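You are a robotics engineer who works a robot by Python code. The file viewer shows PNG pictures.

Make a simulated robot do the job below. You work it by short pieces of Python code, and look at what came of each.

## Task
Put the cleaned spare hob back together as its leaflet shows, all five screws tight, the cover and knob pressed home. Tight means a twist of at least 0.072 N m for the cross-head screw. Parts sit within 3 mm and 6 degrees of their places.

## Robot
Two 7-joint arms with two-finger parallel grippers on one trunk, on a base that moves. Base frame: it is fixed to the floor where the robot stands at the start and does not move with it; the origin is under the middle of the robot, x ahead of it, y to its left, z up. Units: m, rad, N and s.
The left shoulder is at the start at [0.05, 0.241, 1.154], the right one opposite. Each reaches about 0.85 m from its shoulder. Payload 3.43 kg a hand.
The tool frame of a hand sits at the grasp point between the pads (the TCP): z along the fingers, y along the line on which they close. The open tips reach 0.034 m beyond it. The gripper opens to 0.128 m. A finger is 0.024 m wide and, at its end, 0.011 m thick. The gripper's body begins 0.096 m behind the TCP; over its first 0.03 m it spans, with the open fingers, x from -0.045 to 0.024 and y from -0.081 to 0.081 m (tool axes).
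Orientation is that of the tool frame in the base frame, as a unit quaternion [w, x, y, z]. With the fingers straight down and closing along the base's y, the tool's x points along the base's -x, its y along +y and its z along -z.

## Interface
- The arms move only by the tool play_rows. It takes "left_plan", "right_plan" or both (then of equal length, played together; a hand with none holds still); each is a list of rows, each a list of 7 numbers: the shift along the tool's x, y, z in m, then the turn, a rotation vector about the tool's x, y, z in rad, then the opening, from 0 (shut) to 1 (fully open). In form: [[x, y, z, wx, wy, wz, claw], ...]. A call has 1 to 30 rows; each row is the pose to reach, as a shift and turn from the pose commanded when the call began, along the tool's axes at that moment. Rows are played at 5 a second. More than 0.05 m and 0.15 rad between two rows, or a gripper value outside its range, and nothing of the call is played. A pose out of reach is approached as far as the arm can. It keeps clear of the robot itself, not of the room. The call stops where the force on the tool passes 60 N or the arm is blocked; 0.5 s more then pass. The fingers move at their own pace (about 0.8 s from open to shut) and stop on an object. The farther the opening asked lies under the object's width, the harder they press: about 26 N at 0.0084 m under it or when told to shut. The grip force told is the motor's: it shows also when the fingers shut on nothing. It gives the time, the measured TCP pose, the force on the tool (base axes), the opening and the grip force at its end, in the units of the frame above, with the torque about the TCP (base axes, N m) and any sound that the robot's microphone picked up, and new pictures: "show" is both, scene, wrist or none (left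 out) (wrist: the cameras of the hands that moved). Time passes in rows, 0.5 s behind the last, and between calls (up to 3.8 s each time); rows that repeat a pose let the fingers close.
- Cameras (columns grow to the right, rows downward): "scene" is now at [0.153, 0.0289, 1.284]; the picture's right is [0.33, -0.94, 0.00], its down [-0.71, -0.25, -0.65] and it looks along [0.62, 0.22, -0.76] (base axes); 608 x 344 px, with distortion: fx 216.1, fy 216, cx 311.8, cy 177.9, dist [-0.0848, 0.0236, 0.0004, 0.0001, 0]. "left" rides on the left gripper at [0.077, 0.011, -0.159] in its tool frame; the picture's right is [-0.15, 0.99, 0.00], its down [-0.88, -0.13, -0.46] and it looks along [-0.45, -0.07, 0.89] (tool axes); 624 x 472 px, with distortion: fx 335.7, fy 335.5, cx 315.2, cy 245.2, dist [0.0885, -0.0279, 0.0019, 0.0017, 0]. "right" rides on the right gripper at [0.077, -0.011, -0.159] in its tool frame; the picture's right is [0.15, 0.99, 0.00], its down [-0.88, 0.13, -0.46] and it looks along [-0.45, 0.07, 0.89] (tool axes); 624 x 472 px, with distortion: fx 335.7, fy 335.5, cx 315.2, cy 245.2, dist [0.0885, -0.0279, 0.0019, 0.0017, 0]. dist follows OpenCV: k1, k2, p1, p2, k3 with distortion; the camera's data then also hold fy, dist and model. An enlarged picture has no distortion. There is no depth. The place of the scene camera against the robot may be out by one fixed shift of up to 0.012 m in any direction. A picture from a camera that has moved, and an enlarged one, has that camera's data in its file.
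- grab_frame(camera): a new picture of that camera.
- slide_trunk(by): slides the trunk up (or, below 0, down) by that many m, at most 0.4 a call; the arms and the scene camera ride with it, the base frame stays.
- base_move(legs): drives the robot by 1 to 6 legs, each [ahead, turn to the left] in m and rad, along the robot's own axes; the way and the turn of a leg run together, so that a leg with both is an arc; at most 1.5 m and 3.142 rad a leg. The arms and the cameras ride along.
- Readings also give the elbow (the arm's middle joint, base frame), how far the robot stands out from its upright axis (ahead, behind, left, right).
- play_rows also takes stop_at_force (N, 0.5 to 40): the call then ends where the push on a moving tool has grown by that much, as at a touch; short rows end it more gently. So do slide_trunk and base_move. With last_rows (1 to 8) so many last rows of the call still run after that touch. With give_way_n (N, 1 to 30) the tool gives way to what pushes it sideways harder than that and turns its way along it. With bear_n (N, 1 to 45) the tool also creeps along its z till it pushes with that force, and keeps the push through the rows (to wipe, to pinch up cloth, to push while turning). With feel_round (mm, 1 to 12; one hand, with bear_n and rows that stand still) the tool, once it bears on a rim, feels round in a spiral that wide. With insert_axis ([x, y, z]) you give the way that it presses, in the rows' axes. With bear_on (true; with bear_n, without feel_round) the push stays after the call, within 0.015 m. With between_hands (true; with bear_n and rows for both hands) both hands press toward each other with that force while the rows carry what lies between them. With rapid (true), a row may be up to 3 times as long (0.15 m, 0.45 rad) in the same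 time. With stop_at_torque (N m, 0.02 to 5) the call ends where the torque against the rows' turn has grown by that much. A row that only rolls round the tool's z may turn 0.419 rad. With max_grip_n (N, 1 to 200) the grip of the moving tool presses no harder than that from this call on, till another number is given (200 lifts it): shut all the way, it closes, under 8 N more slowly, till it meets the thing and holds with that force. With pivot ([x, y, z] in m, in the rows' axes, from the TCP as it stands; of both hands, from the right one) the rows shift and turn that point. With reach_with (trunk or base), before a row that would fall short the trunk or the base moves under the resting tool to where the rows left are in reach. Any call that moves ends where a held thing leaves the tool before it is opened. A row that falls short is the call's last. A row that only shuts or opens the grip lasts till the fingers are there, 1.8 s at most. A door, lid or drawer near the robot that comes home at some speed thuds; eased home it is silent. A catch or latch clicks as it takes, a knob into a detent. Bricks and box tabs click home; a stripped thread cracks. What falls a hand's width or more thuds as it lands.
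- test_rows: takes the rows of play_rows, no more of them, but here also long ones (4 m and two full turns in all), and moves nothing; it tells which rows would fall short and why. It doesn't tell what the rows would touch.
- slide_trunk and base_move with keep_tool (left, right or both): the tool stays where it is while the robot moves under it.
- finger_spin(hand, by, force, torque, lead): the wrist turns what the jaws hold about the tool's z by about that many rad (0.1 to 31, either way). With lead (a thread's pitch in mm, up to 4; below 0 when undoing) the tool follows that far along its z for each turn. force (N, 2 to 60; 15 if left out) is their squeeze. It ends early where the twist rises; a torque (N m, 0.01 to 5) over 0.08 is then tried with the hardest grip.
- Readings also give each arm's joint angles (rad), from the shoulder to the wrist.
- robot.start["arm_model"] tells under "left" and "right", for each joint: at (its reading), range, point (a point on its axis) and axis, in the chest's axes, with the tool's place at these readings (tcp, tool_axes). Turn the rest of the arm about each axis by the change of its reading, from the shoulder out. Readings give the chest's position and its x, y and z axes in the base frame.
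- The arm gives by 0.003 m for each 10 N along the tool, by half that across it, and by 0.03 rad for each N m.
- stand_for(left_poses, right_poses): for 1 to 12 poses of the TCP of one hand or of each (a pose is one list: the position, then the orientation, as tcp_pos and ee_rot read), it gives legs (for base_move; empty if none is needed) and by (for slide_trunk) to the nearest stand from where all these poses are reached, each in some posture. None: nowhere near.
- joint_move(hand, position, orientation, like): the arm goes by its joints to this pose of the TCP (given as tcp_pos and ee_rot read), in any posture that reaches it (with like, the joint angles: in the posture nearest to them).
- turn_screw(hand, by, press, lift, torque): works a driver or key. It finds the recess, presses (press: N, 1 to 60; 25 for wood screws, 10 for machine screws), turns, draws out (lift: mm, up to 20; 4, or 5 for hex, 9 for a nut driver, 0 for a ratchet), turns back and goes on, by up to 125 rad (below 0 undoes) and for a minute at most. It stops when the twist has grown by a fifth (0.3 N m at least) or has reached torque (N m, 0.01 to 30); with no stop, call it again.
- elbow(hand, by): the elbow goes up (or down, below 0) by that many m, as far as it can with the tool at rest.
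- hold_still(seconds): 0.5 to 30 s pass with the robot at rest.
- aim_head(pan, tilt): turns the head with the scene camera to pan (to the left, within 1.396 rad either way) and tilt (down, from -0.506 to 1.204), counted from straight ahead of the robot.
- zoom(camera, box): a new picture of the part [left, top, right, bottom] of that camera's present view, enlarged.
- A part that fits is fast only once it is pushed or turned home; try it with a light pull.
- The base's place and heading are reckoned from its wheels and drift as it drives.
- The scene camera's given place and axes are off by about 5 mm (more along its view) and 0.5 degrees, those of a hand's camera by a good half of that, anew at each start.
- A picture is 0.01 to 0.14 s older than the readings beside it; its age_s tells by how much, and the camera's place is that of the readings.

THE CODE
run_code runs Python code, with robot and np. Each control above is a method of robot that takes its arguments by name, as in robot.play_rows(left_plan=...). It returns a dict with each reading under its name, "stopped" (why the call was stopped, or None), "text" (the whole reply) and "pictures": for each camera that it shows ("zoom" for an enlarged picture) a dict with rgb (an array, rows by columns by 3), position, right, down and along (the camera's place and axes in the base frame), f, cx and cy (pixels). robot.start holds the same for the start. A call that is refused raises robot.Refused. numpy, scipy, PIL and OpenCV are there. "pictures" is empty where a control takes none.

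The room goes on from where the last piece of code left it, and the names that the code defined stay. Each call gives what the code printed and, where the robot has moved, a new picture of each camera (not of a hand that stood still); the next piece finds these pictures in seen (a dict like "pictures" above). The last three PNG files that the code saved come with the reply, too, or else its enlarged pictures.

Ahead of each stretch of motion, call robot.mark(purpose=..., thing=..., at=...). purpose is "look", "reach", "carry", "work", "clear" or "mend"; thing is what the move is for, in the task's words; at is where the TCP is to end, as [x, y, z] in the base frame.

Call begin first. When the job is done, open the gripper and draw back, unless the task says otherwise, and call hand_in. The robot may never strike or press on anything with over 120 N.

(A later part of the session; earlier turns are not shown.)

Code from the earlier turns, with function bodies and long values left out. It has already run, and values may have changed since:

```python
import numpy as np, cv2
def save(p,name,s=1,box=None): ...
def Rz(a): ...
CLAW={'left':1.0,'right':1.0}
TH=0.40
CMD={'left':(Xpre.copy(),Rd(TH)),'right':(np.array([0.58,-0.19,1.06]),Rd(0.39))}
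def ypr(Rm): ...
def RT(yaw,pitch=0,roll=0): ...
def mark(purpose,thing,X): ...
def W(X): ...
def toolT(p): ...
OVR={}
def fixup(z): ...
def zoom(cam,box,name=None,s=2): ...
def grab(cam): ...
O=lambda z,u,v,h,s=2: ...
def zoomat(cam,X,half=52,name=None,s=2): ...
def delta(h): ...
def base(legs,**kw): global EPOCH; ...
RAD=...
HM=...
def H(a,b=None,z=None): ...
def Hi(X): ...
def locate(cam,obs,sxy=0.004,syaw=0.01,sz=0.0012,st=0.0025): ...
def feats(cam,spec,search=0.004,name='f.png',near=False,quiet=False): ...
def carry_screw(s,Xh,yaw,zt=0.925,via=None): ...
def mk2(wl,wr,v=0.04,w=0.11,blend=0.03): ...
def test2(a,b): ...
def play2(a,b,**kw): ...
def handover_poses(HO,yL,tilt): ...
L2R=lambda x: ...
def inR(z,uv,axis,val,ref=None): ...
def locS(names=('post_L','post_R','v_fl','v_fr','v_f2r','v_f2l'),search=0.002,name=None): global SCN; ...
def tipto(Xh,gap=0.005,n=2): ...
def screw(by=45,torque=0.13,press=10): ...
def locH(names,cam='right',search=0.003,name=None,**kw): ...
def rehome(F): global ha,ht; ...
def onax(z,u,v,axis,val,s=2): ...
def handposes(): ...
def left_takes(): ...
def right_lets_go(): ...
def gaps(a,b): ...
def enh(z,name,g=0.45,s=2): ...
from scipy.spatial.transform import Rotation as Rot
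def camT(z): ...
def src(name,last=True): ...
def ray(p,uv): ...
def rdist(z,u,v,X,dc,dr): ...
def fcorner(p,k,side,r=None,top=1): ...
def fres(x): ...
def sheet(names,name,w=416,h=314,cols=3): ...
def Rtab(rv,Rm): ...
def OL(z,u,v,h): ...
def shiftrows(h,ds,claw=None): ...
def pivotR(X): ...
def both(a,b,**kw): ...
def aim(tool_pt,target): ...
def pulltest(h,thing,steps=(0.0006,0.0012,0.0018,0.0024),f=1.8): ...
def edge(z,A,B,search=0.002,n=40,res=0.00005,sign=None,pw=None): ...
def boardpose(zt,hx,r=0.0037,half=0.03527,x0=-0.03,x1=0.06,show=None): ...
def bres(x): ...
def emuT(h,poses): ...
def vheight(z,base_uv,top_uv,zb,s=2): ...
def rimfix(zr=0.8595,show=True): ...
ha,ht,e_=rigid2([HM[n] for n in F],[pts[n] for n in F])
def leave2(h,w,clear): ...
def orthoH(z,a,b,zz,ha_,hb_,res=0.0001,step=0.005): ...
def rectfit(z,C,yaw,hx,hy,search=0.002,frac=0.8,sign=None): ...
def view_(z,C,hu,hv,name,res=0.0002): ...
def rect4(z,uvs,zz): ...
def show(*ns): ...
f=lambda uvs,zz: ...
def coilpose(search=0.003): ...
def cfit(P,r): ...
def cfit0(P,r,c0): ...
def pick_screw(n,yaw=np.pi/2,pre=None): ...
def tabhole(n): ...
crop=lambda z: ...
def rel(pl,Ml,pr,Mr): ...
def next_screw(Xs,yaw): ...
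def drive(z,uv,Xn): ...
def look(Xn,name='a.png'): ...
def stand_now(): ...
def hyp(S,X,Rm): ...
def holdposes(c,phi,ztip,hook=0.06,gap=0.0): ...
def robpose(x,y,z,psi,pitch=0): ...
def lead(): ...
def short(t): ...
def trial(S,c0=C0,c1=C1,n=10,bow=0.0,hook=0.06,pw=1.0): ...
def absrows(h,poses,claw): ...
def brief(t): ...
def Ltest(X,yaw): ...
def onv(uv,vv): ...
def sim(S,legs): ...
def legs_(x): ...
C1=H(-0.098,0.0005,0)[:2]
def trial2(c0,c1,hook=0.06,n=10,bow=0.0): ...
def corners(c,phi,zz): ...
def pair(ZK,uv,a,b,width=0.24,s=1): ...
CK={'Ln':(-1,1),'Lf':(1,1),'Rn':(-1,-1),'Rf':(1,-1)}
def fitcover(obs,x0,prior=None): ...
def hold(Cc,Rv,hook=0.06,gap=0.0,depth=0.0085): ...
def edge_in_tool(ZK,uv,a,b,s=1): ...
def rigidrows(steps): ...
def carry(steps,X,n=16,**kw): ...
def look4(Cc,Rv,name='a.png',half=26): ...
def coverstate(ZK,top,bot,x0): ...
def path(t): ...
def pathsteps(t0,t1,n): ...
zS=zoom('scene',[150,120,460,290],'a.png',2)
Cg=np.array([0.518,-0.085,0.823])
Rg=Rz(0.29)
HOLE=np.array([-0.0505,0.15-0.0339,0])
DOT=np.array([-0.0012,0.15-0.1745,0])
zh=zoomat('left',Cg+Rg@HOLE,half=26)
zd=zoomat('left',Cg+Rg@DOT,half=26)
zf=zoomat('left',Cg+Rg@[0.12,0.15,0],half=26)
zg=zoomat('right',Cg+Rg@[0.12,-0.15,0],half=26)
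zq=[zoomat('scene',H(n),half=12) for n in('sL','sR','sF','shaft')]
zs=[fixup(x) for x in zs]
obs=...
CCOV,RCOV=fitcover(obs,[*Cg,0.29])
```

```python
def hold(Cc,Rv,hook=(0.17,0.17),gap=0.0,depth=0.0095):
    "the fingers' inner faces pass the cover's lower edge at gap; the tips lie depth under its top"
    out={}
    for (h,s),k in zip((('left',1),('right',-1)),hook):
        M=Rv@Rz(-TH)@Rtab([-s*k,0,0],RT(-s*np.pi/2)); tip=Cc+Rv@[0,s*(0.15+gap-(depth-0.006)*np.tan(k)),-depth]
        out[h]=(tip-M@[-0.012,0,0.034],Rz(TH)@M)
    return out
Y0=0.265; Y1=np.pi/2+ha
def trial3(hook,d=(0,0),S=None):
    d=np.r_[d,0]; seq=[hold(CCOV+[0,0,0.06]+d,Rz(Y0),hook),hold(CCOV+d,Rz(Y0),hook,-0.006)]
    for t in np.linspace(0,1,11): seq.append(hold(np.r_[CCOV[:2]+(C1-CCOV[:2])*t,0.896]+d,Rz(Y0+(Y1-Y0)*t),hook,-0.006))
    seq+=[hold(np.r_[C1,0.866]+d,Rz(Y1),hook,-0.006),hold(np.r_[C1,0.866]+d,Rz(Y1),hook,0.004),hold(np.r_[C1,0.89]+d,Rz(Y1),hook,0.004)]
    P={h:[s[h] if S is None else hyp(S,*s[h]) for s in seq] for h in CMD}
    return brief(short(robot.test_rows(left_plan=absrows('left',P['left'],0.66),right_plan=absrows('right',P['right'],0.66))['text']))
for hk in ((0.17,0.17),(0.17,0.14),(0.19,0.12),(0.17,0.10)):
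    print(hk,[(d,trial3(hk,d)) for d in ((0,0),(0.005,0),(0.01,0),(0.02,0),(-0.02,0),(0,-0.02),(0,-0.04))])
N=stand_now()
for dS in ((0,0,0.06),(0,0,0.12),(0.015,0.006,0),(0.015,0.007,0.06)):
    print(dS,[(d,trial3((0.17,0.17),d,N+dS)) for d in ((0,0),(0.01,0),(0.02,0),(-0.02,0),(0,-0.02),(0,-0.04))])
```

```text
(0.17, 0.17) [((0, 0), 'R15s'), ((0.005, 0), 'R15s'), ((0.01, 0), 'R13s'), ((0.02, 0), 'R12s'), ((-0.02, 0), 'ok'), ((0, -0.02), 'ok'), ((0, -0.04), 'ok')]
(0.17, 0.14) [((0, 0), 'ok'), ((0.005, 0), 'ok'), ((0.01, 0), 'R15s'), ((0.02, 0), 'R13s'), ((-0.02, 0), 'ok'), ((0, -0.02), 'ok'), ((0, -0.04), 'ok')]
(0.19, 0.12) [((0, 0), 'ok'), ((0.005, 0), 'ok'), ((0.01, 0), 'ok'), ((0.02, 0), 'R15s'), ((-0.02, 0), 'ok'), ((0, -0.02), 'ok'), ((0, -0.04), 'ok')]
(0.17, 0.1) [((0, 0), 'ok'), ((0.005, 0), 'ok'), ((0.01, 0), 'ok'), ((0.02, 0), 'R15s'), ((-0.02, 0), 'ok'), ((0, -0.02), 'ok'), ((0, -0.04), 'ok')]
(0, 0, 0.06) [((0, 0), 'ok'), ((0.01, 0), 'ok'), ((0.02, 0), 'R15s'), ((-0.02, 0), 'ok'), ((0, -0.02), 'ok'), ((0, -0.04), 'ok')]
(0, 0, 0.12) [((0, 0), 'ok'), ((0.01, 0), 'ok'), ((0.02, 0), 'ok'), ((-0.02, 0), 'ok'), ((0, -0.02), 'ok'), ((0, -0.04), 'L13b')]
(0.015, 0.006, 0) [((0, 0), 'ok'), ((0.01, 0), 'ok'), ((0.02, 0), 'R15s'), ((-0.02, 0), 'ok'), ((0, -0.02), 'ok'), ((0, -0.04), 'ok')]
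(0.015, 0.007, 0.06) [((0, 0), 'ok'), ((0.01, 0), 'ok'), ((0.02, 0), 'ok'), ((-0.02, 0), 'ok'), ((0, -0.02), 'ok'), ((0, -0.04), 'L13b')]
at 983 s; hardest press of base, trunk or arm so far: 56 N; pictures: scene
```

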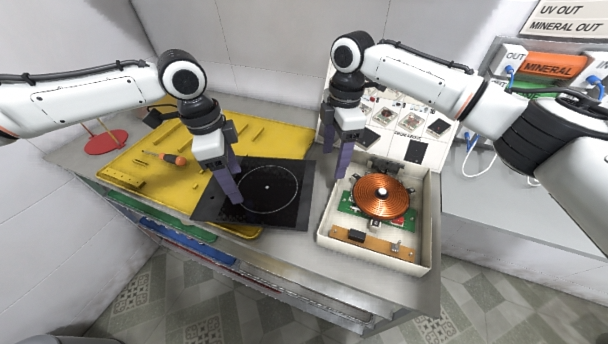

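```python
HOOK=(0.19,0.14)
mark('mend','cover',W(hold(CCOV,RCOV,HOOK)['right'][0]))
r=base([[0.008,0.11]])
OVR.clear()
Fr=feats('right',{n:(H(n),RAD[n]) for n in('sL','sF','cap')},search=0.006,name='f.png')
Fl=feats('left',{'hole':(CCOV+RCOV@HOLE,0.0056),'dot':(CCOV+RCOV@DOT,0.00464)},search=0.006,name='g.png')
```

```text
left F [-0.4 -0.1 -0.2] M [ 0.03 -0.01 -0.02] w 0.0845 g 0.0
right F [-0.5  0.  -0.3] M [-0.01 -0.01 -0.03] w 0.0853 g 0.0
  t 984.1 | hardest press of base, trunk or arm so far: 56 N / stops so far: 1
stand [ 0.0827 -0.4034  0.    ] 0.4802042653139576 [0.2517, -0.3388, 1.1524]
  right at [ 0.6005 -0.2062  0.923 ] ypr [ 2.311  0.062 -0.002] err mm [0. 0. 0.] mrad [ 4.  2. -0.] q [ 1.48  0.25 -1.4   1.17  1.48 -1.64 -0.92]
  sL         [ 0.6359 -0.3291  0.8455] d=[-1.71 -0.83] r=2.60 q=10.2
  sF         [ 0.5014 -0.4135  0.8455] d=[-6. -6.] r=2.60 q=0.0
  cap        [ 0.5845 -0.3922  0.8588] d=[-10.91  13.15] r=-0.00 q=11.3
  hole       [0.4398 0.0152 0.8235] d=[1.42 1.15] r=5.55 q=7.2
  dot        [ 0.5253 -0.1073  0.8244] d=[2.5  1.38] r=4.72 q=15.3
at 984 s; hardest press of base, trunk or arm so far: 56 N; pictures: scene, right, left, f.png, g.png
```

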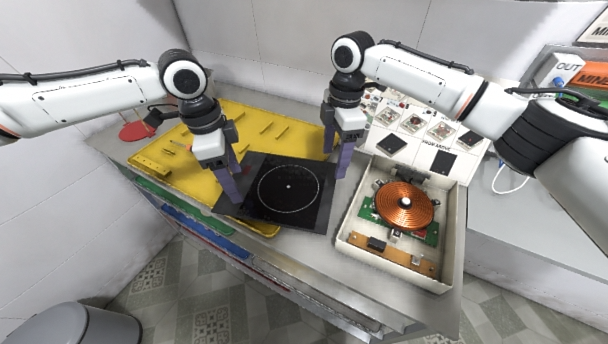

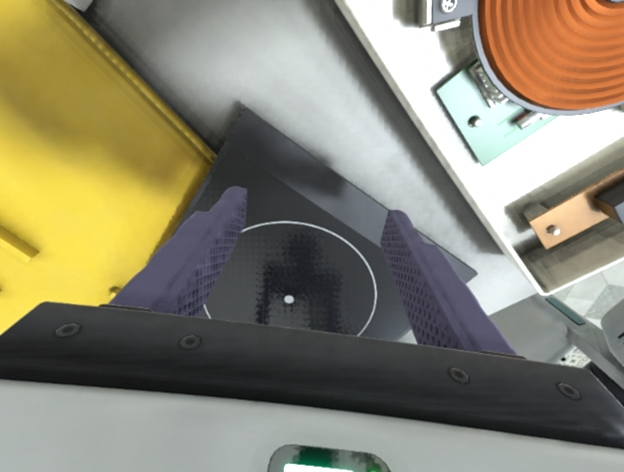

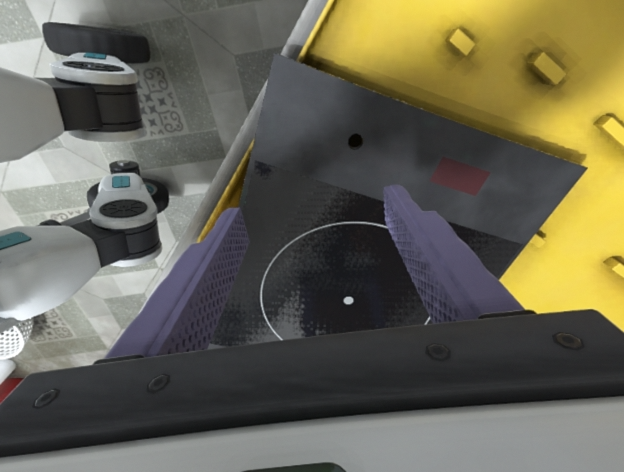

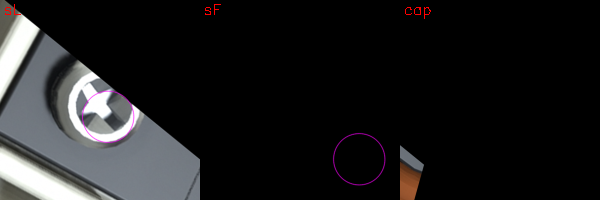

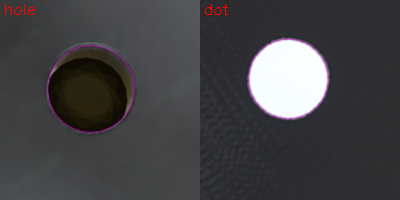

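```python
zl=grab('left'); print('rests',[O(zl,*uv,0.815,s=1) for uv in [(448,40),(466,52),(532,63),(560,80)]])
ZK=look4(CCOV+[0.002,0.001,0],RCOV,half=26)
```

```text
rests [array([0.4524, 0.0968, 0.815 ]), array([0.4671, 0.0985, 0.815 ]), array([0.5081, 0.1173, 0.815 ]), array([0.5322, 0.1208, 0.815 ])]
at 984 s; hardest press of base, trunk or arm so far: 56 N; pictures: a.png
```

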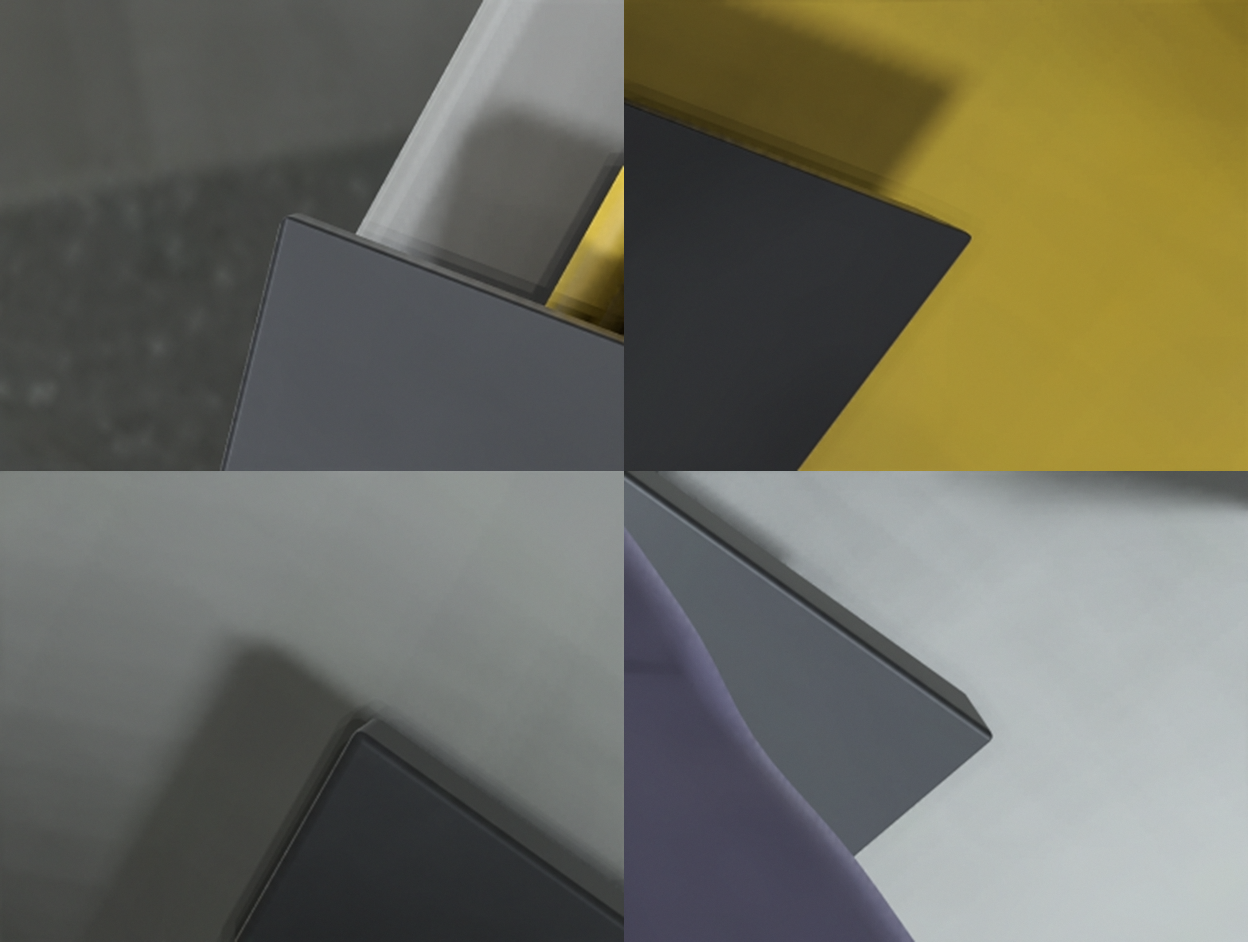

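```python
for n in ['hold','absrows','trial3','gaps','fitcover','look4','coverstate','rigidrows','carry','mk2','test2','play2','shiftrows','both','pivotR']:
    try:
        show(n)
    except Exception as e:
        print(n,'ERR',e)
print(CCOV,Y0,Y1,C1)
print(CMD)
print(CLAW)
```

```text
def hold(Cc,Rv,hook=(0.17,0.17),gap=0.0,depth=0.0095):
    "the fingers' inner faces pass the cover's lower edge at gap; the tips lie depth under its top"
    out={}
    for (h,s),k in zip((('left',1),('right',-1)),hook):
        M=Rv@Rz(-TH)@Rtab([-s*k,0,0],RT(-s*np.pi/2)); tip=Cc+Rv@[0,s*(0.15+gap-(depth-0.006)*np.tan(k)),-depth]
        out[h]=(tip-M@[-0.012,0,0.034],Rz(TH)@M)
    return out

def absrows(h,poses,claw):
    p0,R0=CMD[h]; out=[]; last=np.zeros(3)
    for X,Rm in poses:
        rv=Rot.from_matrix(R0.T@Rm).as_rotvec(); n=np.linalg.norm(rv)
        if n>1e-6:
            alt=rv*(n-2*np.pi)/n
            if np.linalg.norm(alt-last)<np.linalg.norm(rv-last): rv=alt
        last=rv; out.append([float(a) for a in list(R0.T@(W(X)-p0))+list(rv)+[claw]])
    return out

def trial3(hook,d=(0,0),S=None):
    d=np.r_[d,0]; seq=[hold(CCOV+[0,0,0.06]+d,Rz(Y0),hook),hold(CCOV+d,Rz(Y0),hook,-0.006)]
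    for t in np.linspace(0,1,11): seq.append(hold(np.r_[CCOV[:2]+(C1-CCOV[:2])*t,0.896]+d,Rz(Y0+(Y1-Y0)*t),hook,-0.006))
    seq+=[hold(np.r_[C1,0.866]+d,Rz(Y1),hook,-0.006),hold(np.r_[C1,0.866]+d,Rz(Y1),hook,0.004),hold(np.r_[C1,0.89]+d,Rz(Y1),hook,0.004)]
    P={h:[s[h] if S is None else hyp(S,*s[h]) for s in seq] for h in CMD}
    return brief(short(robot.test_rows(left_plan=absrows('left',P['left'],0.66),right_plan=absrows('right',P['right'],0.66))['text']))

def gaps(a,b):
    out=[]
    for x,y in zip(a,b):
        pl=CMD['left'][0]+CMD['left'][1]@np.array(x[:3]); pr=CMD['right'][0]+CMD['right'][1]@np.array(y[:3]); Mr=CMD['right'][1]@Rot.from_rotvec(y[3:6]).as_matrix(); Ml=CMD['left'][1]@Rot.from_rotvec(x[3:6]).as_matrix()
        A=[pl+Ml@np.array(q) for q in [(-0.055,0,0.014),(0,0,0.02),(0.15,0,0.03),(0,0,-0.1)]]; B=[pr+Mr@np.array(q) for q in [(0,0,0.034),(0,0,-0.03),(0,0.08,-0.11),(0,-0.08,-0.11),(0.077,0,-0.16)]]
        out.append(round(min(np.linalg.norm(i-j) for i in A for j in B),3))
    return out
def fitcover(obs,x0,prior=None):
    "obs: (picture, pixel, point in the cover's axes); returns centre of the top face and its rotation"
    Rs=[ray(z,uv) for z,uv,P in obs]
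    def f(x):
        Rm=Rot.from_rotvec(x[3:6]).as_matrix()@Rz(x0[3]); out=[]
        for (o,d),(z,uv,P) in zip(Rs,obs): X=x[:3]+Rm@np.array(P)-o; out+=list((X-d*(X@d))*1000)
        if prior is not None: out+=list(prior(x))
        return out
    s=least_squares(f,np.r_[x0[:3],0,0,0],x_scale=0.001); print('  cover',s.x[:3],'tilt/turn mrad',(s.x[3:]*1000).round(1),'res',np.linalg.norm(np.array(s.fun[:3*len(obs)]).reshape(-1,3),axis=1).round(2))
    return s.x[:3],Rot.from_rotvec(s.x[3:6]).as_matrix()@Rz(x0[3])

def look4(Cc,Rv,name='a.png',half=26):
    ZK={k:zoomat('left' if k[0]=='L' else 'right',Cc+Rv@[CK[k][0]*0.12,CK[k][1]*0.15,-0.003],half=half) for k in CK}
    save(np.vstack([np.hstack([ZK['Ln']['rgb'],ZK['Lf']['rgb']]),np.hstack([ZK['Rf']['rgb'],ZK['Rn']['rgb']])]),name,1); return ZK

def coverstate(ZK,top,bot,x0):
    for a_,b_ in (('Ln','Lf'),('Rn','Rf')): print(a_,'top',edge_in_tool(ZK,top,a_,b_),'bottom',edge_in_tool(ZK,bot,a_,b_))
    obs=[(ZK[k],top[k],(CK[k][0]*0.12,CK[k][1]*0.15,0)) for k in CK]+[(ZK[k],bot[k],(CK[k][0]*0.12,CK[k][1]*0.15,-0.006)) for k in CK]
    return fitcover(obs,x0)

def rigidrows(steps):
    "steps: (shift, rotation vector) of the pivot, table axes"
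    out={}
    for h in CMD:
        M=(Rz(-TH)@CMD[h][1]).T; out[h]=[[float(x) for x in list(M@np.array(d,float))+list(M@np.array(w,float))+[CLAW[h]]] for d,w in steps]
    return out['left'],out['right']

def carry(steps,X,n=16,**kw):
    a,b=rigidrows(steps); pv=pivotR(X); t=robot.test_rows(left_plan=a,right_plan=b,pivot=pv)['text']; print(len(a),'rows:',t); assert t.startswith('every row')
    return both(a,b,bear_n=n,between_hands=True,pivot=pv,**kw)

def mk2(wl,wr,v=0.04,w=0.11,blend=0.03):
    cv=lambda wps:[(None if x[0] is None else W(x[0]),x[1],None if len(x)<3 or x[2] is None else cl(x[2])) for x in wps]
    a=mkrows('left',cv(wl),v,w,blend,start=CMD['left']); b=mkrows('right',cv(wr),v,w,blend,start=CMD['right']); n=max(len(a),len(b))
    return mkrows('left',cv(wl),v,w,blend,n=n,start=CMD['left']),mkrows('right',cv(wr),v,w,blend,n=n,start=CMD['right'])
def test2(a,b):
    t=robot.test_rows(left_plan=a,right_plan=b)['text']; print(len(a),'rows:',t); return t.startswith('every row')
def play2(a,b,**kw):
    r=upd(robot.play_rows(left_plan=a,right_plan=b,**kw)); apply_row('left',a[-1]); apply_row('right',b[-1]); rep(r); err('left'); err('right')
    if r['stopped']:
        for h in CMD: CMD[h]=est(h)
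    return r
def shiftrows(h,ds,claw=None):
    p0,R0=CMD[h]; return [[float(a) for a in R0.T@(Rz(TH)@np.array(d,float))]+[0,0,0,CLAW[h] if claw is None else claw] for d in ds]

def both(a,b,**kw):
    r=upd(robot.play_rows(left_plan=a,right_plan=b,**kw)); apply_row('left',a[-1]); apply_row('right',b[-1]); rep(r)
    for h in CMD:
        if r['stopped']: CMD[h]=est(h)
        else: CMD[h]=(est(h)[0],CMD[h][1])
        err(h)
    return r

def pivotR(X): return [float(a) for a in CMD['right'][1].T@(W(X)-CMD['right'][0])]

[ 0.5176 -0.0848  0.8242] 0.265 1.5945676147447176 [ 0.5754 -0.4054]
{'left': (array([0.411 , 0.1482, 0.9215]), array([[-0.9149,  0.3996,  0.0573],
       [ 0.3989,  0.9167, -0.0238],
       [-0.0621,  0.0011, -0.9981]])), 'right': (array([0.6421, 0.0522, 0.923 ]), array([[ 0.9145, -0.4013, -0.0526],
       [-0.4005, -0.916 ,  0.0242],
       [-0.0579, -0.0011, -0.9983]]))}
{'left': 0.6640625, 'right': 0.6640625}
at 984 s; hardest press of base, trunk or arm so far: 56 N; pictures: none, as the robot has not moved
```

```python
for n in ['T','W','H','Hi','RT','Rtab','cmdT','toolT','est','err','upd','rep','apply_row','play','zoomat','zoom','grab','ray','proj','intool','edge_in_tool','shiftframe','feats','rigid2','base','mark','save','cl','held','delta','locate']:
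    try:
        show(n)
    except Exception as e:
        print(n,'ERR',e)
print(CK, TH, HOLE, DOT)
g={c:robot.grab_frame(camera=c)['pictures'][c] for c in ('scene','left','right')}
from PIL import Image
Image.fromarray(g['scene']['rgb']).resize((1216,688)).save('s.png')
Image.fromarray(np.hstack([g['left']['rgb'],g['right']['rgb']])).save('w.png')
```

```text
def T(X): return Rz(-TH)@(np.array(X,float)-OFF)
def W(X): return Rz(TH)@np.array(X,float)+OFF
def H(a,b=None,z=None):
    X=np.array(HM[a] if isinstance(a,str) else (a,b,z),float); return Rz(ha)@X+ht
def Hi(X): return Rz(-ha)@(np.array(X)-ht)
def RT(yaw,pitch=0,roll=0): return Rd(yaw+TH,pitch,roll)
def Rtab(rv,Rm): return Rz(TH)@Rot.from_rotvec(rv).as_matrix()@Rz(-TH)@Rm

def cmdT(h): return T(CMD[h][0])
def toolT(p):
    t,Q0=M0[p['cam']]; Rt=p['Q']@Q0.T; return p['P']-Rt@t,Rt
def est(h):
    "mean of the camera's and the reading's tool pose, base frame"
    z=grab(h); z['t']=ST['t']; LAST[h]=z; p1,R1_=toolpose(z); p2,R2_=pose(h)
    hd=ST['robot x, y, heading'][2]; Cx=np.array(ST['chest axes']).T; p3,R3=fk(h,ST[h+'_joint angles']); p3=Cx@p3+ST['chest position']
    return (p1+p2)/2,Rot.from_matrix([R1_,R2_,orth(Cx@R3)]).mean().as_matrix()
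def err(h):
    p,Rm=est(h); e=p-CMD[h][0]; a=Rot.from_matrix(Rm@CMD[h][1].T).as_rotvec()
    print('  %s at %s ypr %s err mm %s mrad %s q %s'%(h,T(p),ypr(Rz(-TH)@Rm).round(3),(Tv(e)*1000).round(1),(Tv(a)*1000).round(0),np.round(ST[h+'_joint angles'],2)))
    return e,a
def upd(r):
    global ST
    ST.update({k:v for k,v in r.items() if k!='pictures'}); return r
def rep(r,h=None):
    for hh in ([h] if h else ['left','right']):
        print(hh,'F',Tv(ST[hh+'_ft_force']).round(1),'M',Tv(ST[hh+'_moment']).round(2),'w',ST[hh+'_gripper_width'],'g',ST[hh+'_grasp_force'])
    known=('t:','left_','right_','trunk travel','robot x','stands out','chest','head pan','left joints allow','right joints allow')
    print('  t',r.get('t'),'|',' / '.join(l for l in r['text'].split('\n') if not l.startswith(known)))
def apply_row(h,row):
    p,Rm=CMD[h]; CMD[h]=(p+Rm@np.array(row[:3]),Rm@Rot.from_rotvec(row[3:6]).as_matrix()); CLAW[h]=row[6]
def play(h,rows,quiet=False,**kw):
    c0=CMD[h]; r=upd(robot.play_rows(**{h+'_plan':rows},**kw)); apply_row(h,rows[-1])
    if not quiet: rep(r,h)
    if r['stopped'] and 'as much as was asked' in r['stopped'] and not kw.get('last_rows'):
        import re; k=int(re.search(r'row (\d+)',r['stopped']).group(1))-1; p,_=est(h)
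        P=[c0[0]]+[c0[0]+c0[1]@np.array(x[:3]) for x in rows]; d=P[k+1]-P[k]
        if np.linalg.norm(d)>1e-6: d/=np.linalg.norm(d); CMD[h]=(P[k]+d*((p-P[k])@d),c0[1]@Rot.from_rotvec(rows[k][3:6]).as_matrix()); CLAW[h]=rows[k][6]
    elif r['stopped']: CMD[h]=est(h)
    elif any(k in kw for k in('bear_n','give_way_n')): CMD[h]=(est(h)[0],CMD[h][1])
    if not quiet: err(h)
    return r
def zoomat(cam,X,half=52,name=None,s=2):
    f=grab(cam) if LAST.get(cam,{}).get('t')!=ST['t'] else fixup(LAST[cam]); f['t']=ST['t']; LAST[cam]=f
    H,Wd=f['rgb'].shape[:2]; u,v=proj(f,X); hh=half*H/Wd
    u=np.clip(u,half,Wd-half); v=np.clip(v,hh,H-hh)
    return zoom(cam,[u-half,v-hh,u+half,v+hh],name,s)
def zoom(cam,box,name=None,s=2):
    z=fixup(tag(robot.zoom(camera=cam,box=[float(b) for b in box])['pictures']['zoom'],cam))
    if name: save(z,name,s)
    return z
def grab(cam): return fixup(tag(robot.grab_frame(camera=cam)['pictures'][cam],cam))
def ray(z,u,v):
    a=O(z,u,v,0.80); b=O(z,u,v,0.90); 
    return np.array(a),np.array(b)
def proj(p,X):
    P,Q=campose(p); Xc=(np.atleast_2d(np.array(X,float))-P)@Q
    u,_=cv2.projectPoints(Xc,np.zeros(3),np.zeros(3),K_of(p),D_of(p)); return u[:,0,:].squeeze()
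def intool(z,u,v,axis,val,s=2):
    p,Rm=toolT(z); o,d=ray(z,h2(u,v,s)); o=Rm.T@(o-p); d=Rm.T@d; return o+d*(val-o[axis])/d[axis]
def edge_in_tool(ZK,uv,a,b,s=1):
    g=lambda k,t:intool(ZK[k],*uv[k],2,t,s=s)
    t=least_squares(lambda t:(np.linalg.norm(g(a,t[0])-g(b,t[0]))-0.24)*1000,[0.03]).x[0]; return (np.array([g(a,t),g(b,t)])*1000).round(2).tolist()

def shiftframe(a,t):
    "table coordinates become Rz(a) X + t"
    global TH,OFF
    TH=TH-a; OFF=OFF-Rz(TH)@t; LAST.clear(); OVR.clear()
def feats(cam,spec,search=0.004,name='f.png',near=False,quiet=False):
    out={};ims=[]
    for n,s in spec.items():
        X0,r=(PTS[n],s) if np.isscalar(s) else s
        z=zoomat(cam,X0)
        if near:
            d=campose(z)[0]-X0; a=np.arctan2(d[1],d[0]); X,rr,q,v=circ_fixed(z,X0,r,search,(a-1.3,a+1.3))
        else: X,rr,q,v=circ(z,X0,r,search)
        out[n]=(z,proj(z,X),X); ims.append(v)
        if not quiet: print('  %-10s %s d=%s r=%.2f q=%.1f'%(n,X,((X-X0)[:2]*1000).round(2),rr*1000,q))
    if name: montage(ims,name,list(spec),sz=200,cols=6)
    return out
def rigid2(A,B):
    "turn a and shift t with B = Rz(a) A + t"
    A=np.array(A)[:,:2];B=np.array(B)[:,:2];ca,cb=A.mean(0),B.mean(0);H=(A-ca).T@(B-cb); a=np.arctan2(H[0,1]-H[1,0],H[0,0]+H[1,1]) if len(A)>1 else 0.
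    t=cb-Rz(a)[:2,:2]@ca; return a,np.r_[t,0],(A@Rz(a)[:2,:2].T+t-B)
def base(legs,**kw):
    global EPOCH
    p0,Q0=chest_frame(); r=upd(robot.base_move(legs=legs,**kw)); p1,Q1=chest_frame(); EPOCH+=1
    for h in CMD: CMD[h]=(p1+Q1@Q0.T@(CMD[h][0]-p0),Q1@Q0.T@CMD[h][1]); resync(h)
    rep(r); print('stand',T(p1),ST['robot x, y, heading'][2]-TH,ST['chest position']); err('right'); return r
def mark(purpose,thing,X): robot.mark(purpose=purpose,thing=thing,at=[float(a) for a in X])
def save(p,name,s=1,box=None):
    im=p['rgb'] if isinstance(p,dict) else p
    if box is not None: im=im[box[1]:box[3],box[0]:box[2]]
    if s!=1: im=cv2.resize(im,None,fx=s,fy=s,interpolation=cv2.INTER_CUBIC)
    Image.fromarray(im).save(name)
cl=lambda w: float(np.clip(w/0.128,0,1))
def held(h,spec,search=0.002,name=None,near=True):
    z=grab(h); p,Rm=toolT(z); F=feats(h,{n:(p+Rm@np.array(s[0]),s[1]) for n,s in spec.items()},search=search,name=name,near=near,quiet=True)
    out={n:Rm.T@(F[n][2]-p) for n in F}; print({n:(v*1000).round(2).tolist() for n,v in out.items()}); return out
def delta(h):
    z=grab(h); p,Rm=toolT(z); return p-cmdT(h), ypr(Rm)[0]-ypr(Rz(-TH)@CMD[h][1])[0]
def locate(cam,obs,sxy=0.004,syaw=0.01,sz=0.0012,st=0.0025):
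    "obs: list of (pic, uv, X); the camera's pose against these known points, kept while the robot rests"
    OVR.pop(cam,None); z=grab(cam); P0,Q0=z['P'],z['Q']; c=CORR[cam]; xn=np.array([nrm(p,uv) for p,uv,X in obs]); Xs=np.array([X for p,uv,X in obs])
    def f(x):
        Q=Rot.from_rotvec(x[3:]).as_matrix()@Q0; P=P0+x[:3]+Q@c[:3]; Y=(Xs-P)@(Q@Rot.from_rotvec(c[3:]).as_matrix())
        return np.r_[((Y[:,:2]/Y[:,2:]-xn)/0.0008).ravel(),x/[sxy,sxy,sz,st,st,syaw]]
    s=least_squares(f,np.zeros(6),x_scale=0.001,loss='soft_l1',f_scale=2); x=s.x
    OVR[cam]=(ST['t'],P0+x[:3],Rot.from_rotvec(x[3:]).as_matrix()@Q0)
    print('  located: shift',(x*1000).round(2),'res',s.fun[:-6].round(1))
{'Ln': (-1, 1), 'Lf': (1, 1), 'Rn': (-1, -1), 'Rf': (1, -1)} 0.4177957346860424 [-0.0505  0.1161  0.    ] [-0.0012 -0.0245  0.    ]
at 984 s; hardest press of base, trunk or arm so far: 56 N; pictures: s.png, w.png
```

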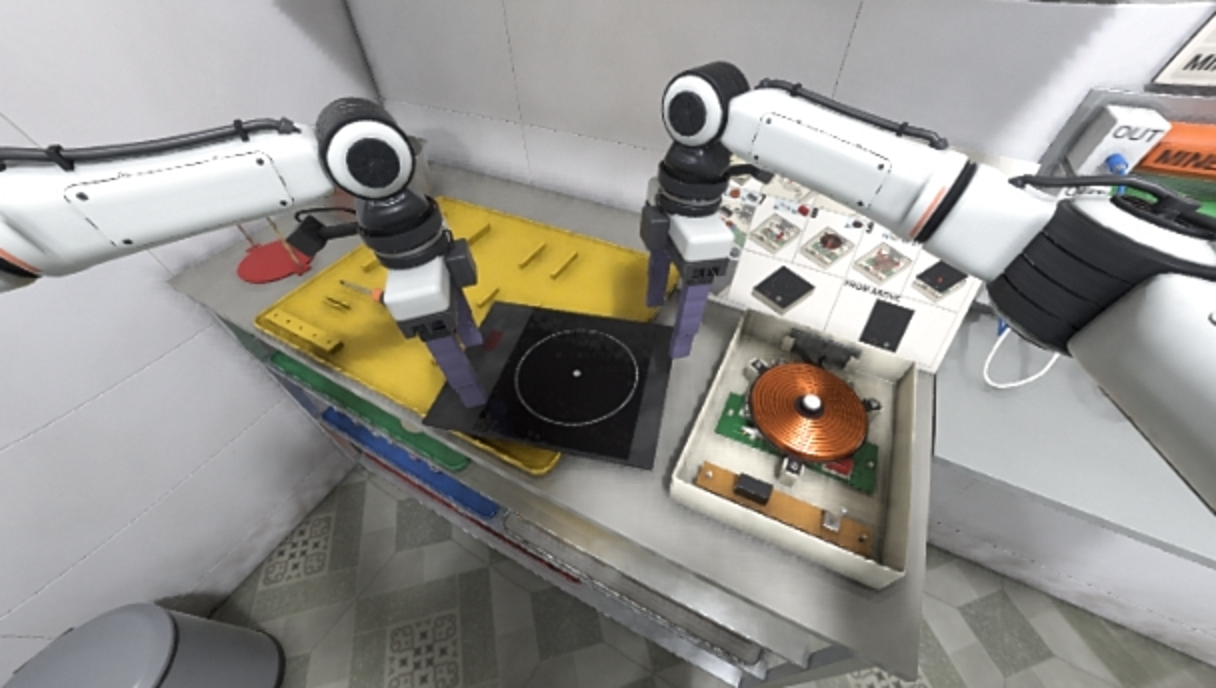

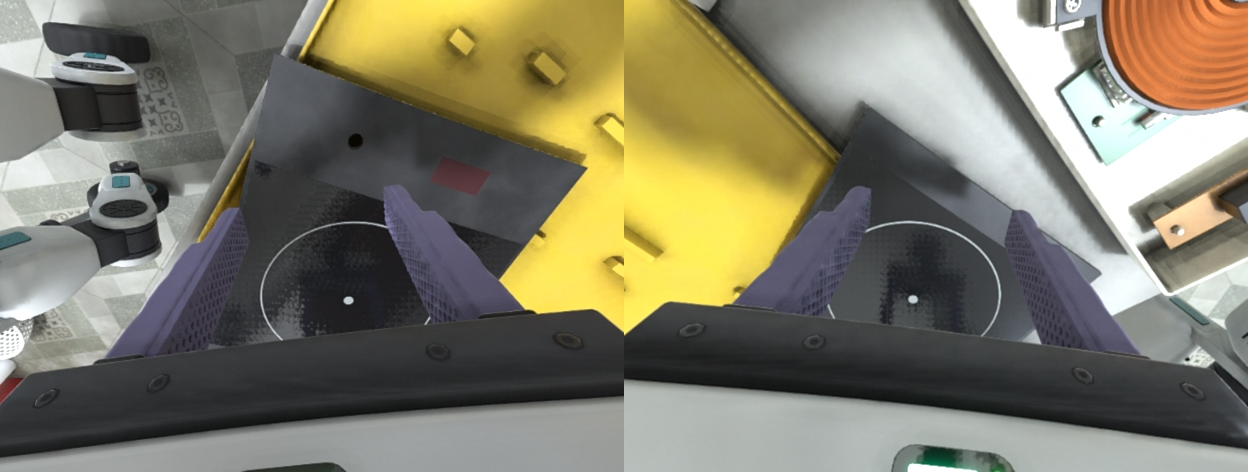

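```python
top={'Ln':(287,218),'Lf':(349,237),'Rf':(358,259),'Rn':(369,267)}
obs=[(ZK[k],top[k],(CK[k][0]*0.12,CK[k][1]*0.15,0)) for k in CK]
Cc,Rv=fitcover(obs,[*CCOV,Y0]); print(ypr(Rv) if False else Rot.from_matrix(Rv).as_euler('zyx'))
ims=[]
for k in ('Ln','Lf','Rf','Rn'):
    im=enh(ZK[k]['rgb']) if False else ZK[k]['rgb'].copy()
    cv2.circle(im,tuple(int(x) for x in top[k]),4,(255,0,0),1); ims.append(im)
save(np.vstack([np.hstack(ims[:2]),np.hstack(ims[2:])]),'a.png')
z1=zoom('left',[365,165,465,240]); z2=zoom('left',[185,190,285,265])
save(np.hstack([z2['rgb'],z1['rgb']]),'b.png')
for n in ['travel','mkrows','sink','touch','resync','zrows','trows','ray']: show(n)
```

```text
(p, uv)
  cover [ 0.5175 -0.0844  0.8248] tilt/turn mrad [ 5.1 10.6 -2.4] res [0.82 1.28 1.56 0.43]
[0.2625 0.0106 0.0051]
at 984 s; hardest press of base, trunk or arm so far: 56 N; pictures: a.png, b.png
```

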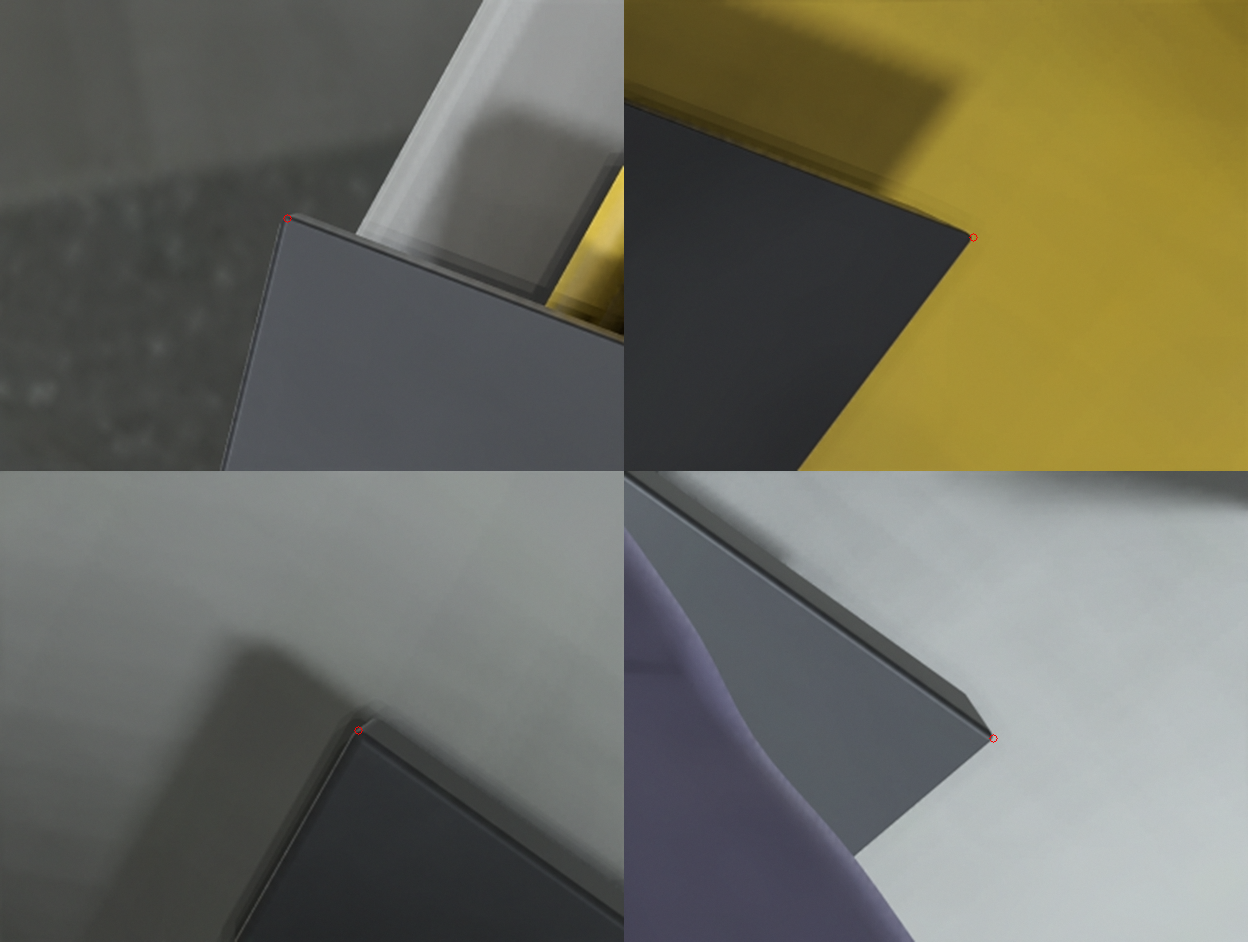

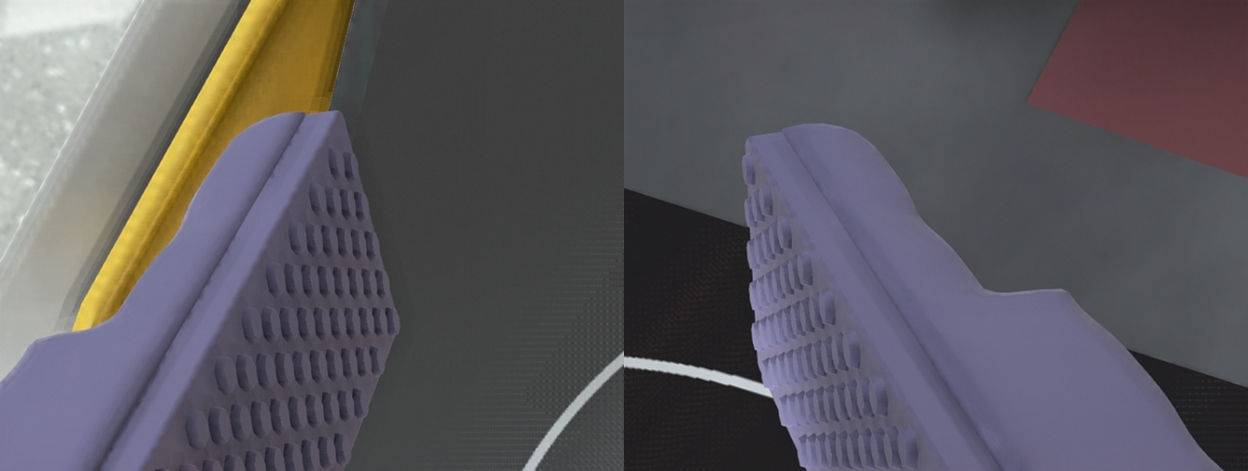

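```python
CCOV=Cc.copy(); Y0=0.2625; RCOV=Rz(Y0); HOOK=(0.19,0.14); DEP=0.011
print(trial3(HOOK))
Hv=hold(CCOV+[0,0,0.017],RCOV,HOOK,0.004,DEP)
print({h:Hv[h][0] for h in Hv})
a,b=mk2([(Hv['left'][0]+[0,0,0.012],Hv['left'][1]),(Hv['left'][0],None)],[(Hv['right'][0]+[0,0,0.012],Hv['right'][1]),(Hv['right'][0],None)],v=0.016,w=0.06,blend=0.008)
assert test2(a,b)
mark('reach','cover',W(Hv['right'][0]))
r=play2(a,b)
ZK=look4(CCOV,RCOV)
print(delta('left'),delta('right'))
```

```text
ok
{'left': array([0.4731, 0.081 , 0.8619]), 'right': array([ 0.5616, -0.2485,  0.8628])}
10 rows: every row is in reach
left F [-0.1 -0.1 -0.1] M [0.01 0.02 0.02] w 0.0845 g 0.0
right F [ 0.3 -0.   0.1] M [-0.01  0.01 -0.02] w 0.0853 g 0.0
  t 986.6 | hardest press of base, trunk or arm so far: 56 N / stops so far: 1
  left at [0.4714 0.0811 0.8623] ypr [-1.312  0.191  0.001] err mm [-1.7  0.1  0.3] mrad [-1. -2. -3.] q [ 1.46  0.67 -1.57  1.15  1.7  -1.43 -1.33]
  right at [ 0.5611 -0.2474  0.8632] ypr [1.836 0.143 0.004] err mm [-0.5  1.1  0.4] mrad [2. 4. 3.] q [ 1.31  0.47 -1.38  1.56  1.38 -1.5  -0.3 ]
(array([-0.0016, -0.0001,  0.001 ]), np.float64(-0.004533481170418074)) (array([-0.0002,  0.0019,  0.0007]), np.float64(0.003743686340401897))
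at 987 s; hardest press of base, trunk or arm so far: 56 N; pictures: scene, right, left, a.png
```

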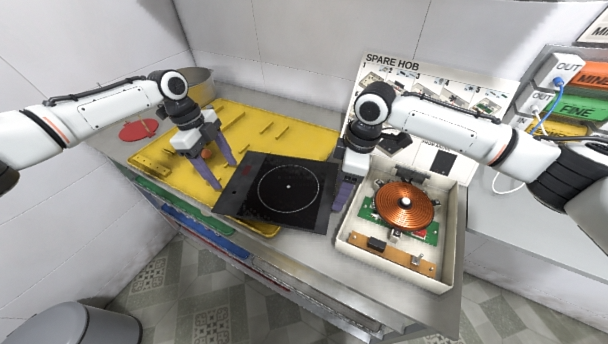

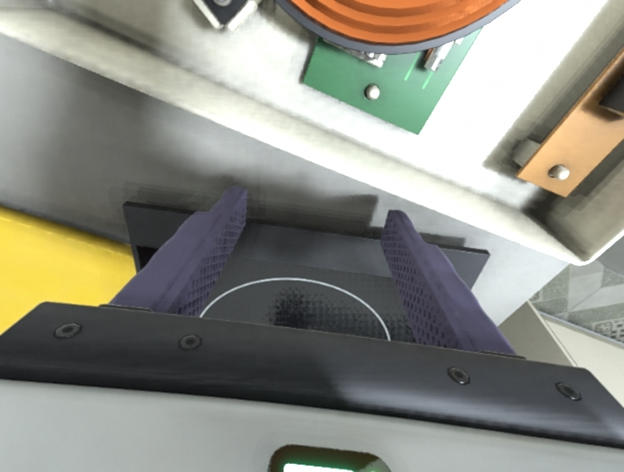

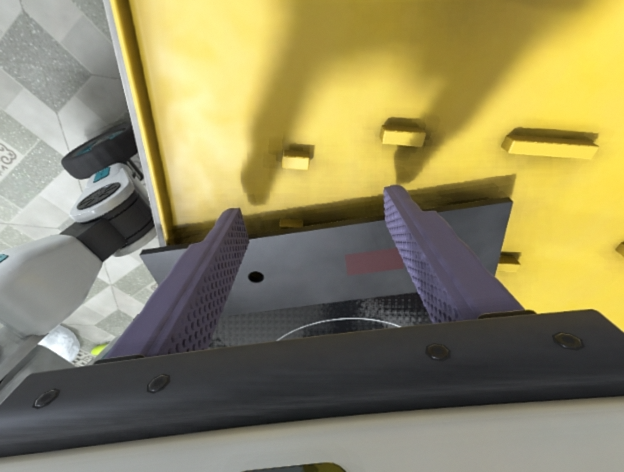

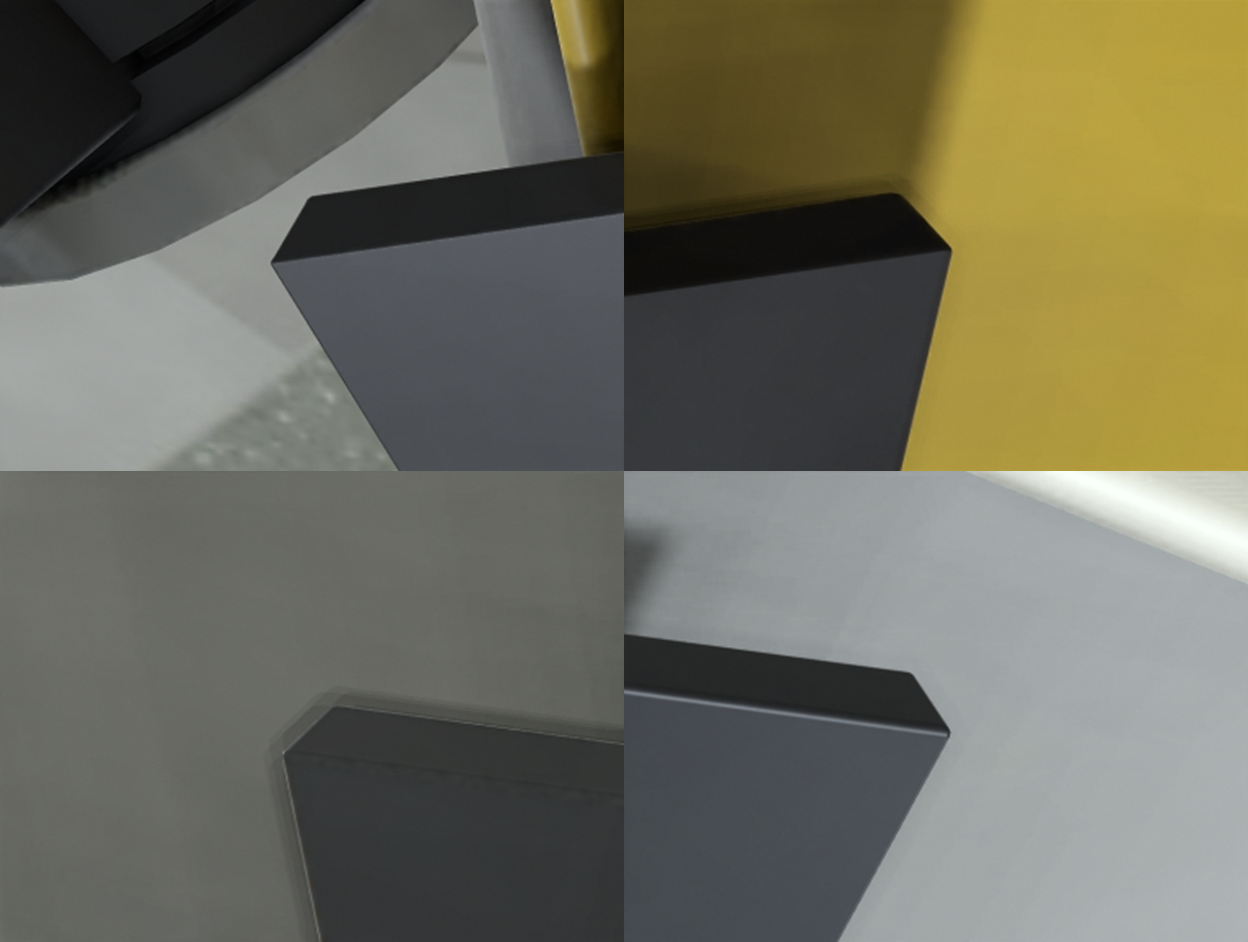

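```python
top={'Ln':(272,263),'Lf':(327,249),'Rf':(284,282),'Rn':(326,262)}
bot={'Ln':(311,197),'Lf':(273,193),'Rf':(338,234),'Rn':(288,200)}
Cc,Rv=coverstate(ZK,top,bot,[*CCOV,Y0])
for h,ks in (('left',('Ln','Lf')),('right',('Rn','Rf'))):
    p,Rm=toolT(ZK[ks[0]])
    for y in (-0.048,0.048):
        tip=p+Rm@[-0.012,y,0.034]; tipo=p+Rm@[0.012,y,0.034]; print(h,'tip in cover axes',(Rv.T@(tip-Cc)*1000).round(1),'table',tip,tipo)
z=zoom('left',[200,130,450,319],'b.png',2)
```

```text
Ln top [[-14.01, -119.32, 41.56], [-12.3, 120.68, 41.56]] bottom [[-12.9, -119.32, 47.33], [-11.3, 120.68, 47.33]]
Rn top [[-12.62, 119.52, 41.43], [-13.42, -120.48, 41.43]] bottom [[-11.69, 119.57, 47.16], [-12.79, -120.43, 47.16]]
  cover [ 0.5168 -0.0838  0.8246] tilt/turn mrad [ 1.5 -2.5  4.2] res [0.05 0.13 0.07 0.13 0.06 0.08 0.13 0.18]
left tip in cover axes [-48.4 153.    7.2] table [0.4298 0.0511 0.8318] [0.4238 0.0739 0.8272]
left tip in cover axes [ 47.6 152.2   7.1] table [0.5226 0.0756 0.8319] [0.5166 0.0984 0.8274]
right tip in cover axes [  48.  -152.1    6.7] table [ 0.6032 -0.2178  0.8314] [ 0.6095 -0.2407  0.8279]
right tip in cover axes [ -48.  -152.1    7.4] table [ 0.5106 -0.2431  0.8317] [ 0.5169 -0.266   0.8283]
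at 987 s; hardest press of base, trunk or arm so far: 56 N; pictures: b.png
```

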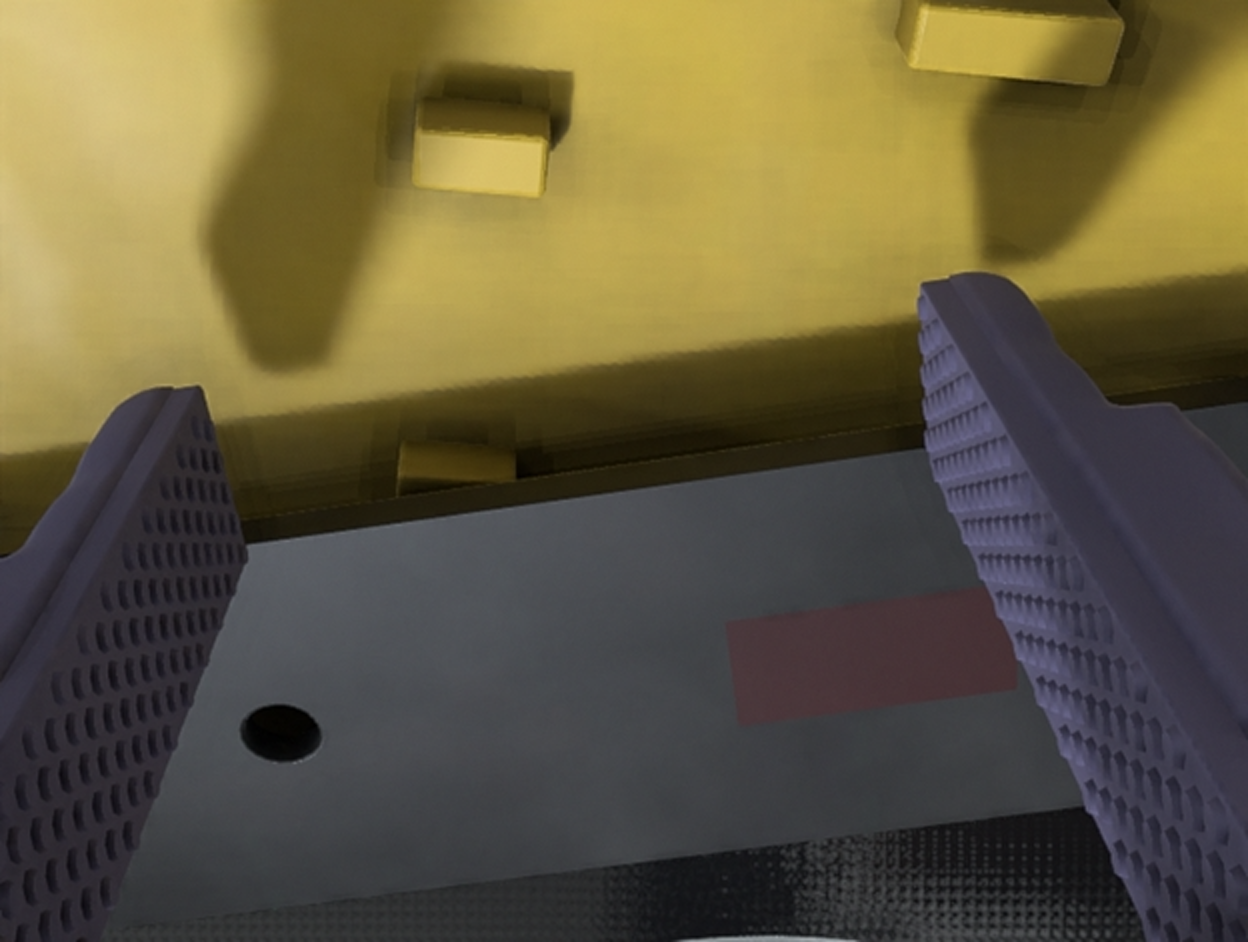

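```python
CCOV=Cc.copy(); Y0=0.2667; RCOV=Rz(Y0)
DL={h:delta(h) for h in CMD}
def HP(Cc,Rv,gap,hook=None,dep=None):
    o=hold(np.array(Cc,float),Rv,HOOK if hook is None else hook,gap,DEP if dep is None else dep)
    return {h:(o[h][0]-DL[h][0],Rz(-DL[h][1])@o[h][1]) for h in o}
def rows2(seq):
    return absrows('left',[s['left'] for s in seq],CLAW['left']),absrows('right',[s['right'] for s in seq],CLAW['right'])
seq=[HP(CCOV+[0,0,d],RCOV,0.0035) for d in (0.014,0.010,0.006,0.003,0.001,0)]
a,b=rows2(seq); assert test2(a,b)
mark('reach','cover',W(seq[-1]['right'][0]))
r=play2(a,b,stop_at_force=4)
print(delta('left'),delta('right'))
ZK=look4(CCOV,RCOV)
```

```text
6 rows: every row is in reach
left F [-0.5  0.2 -0.4] M [-0.01  0.01  0.  ] w 0.0845 g 0.0
right F [ 0.1 -0.3 -0.3] M [ 0.    0.01 -0.02] w 0.0853 g 0.1
  t 988.3 | hardest press of base, trunk or arm so far: 56 N / stops so far: 1
  left at [0.4734 0.0809 0.8448] ypr [-1.301  0.19   0.001] err mm [ 0.  -0.2  1. ] mrad [-0. -1. -1.] q [ 1.44  0.66 -1.61  1.13  1.72 -1.38 -1.34]
  right at [ 0.5621 -0.2474  0.845 ] ypr [1.836 0.142 0.003] err mm [0.4 1.7 0.1] mrad [1. 3. 3.] q [ 1.29  0.47 -1.42  1.54  1.37 -1.46 -0.3 ]
(array([-0.0001,  0.0002,  0.0009]), np.float64(-0.0029282042133693675)) (array([-0.0002,  0.0014, -0.0004]), np.float64(0.0011241918972582088))
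at 988 s; hardest press of base, trunk or arm so far: 56 N; pictures: scene, right, left, a.png
```

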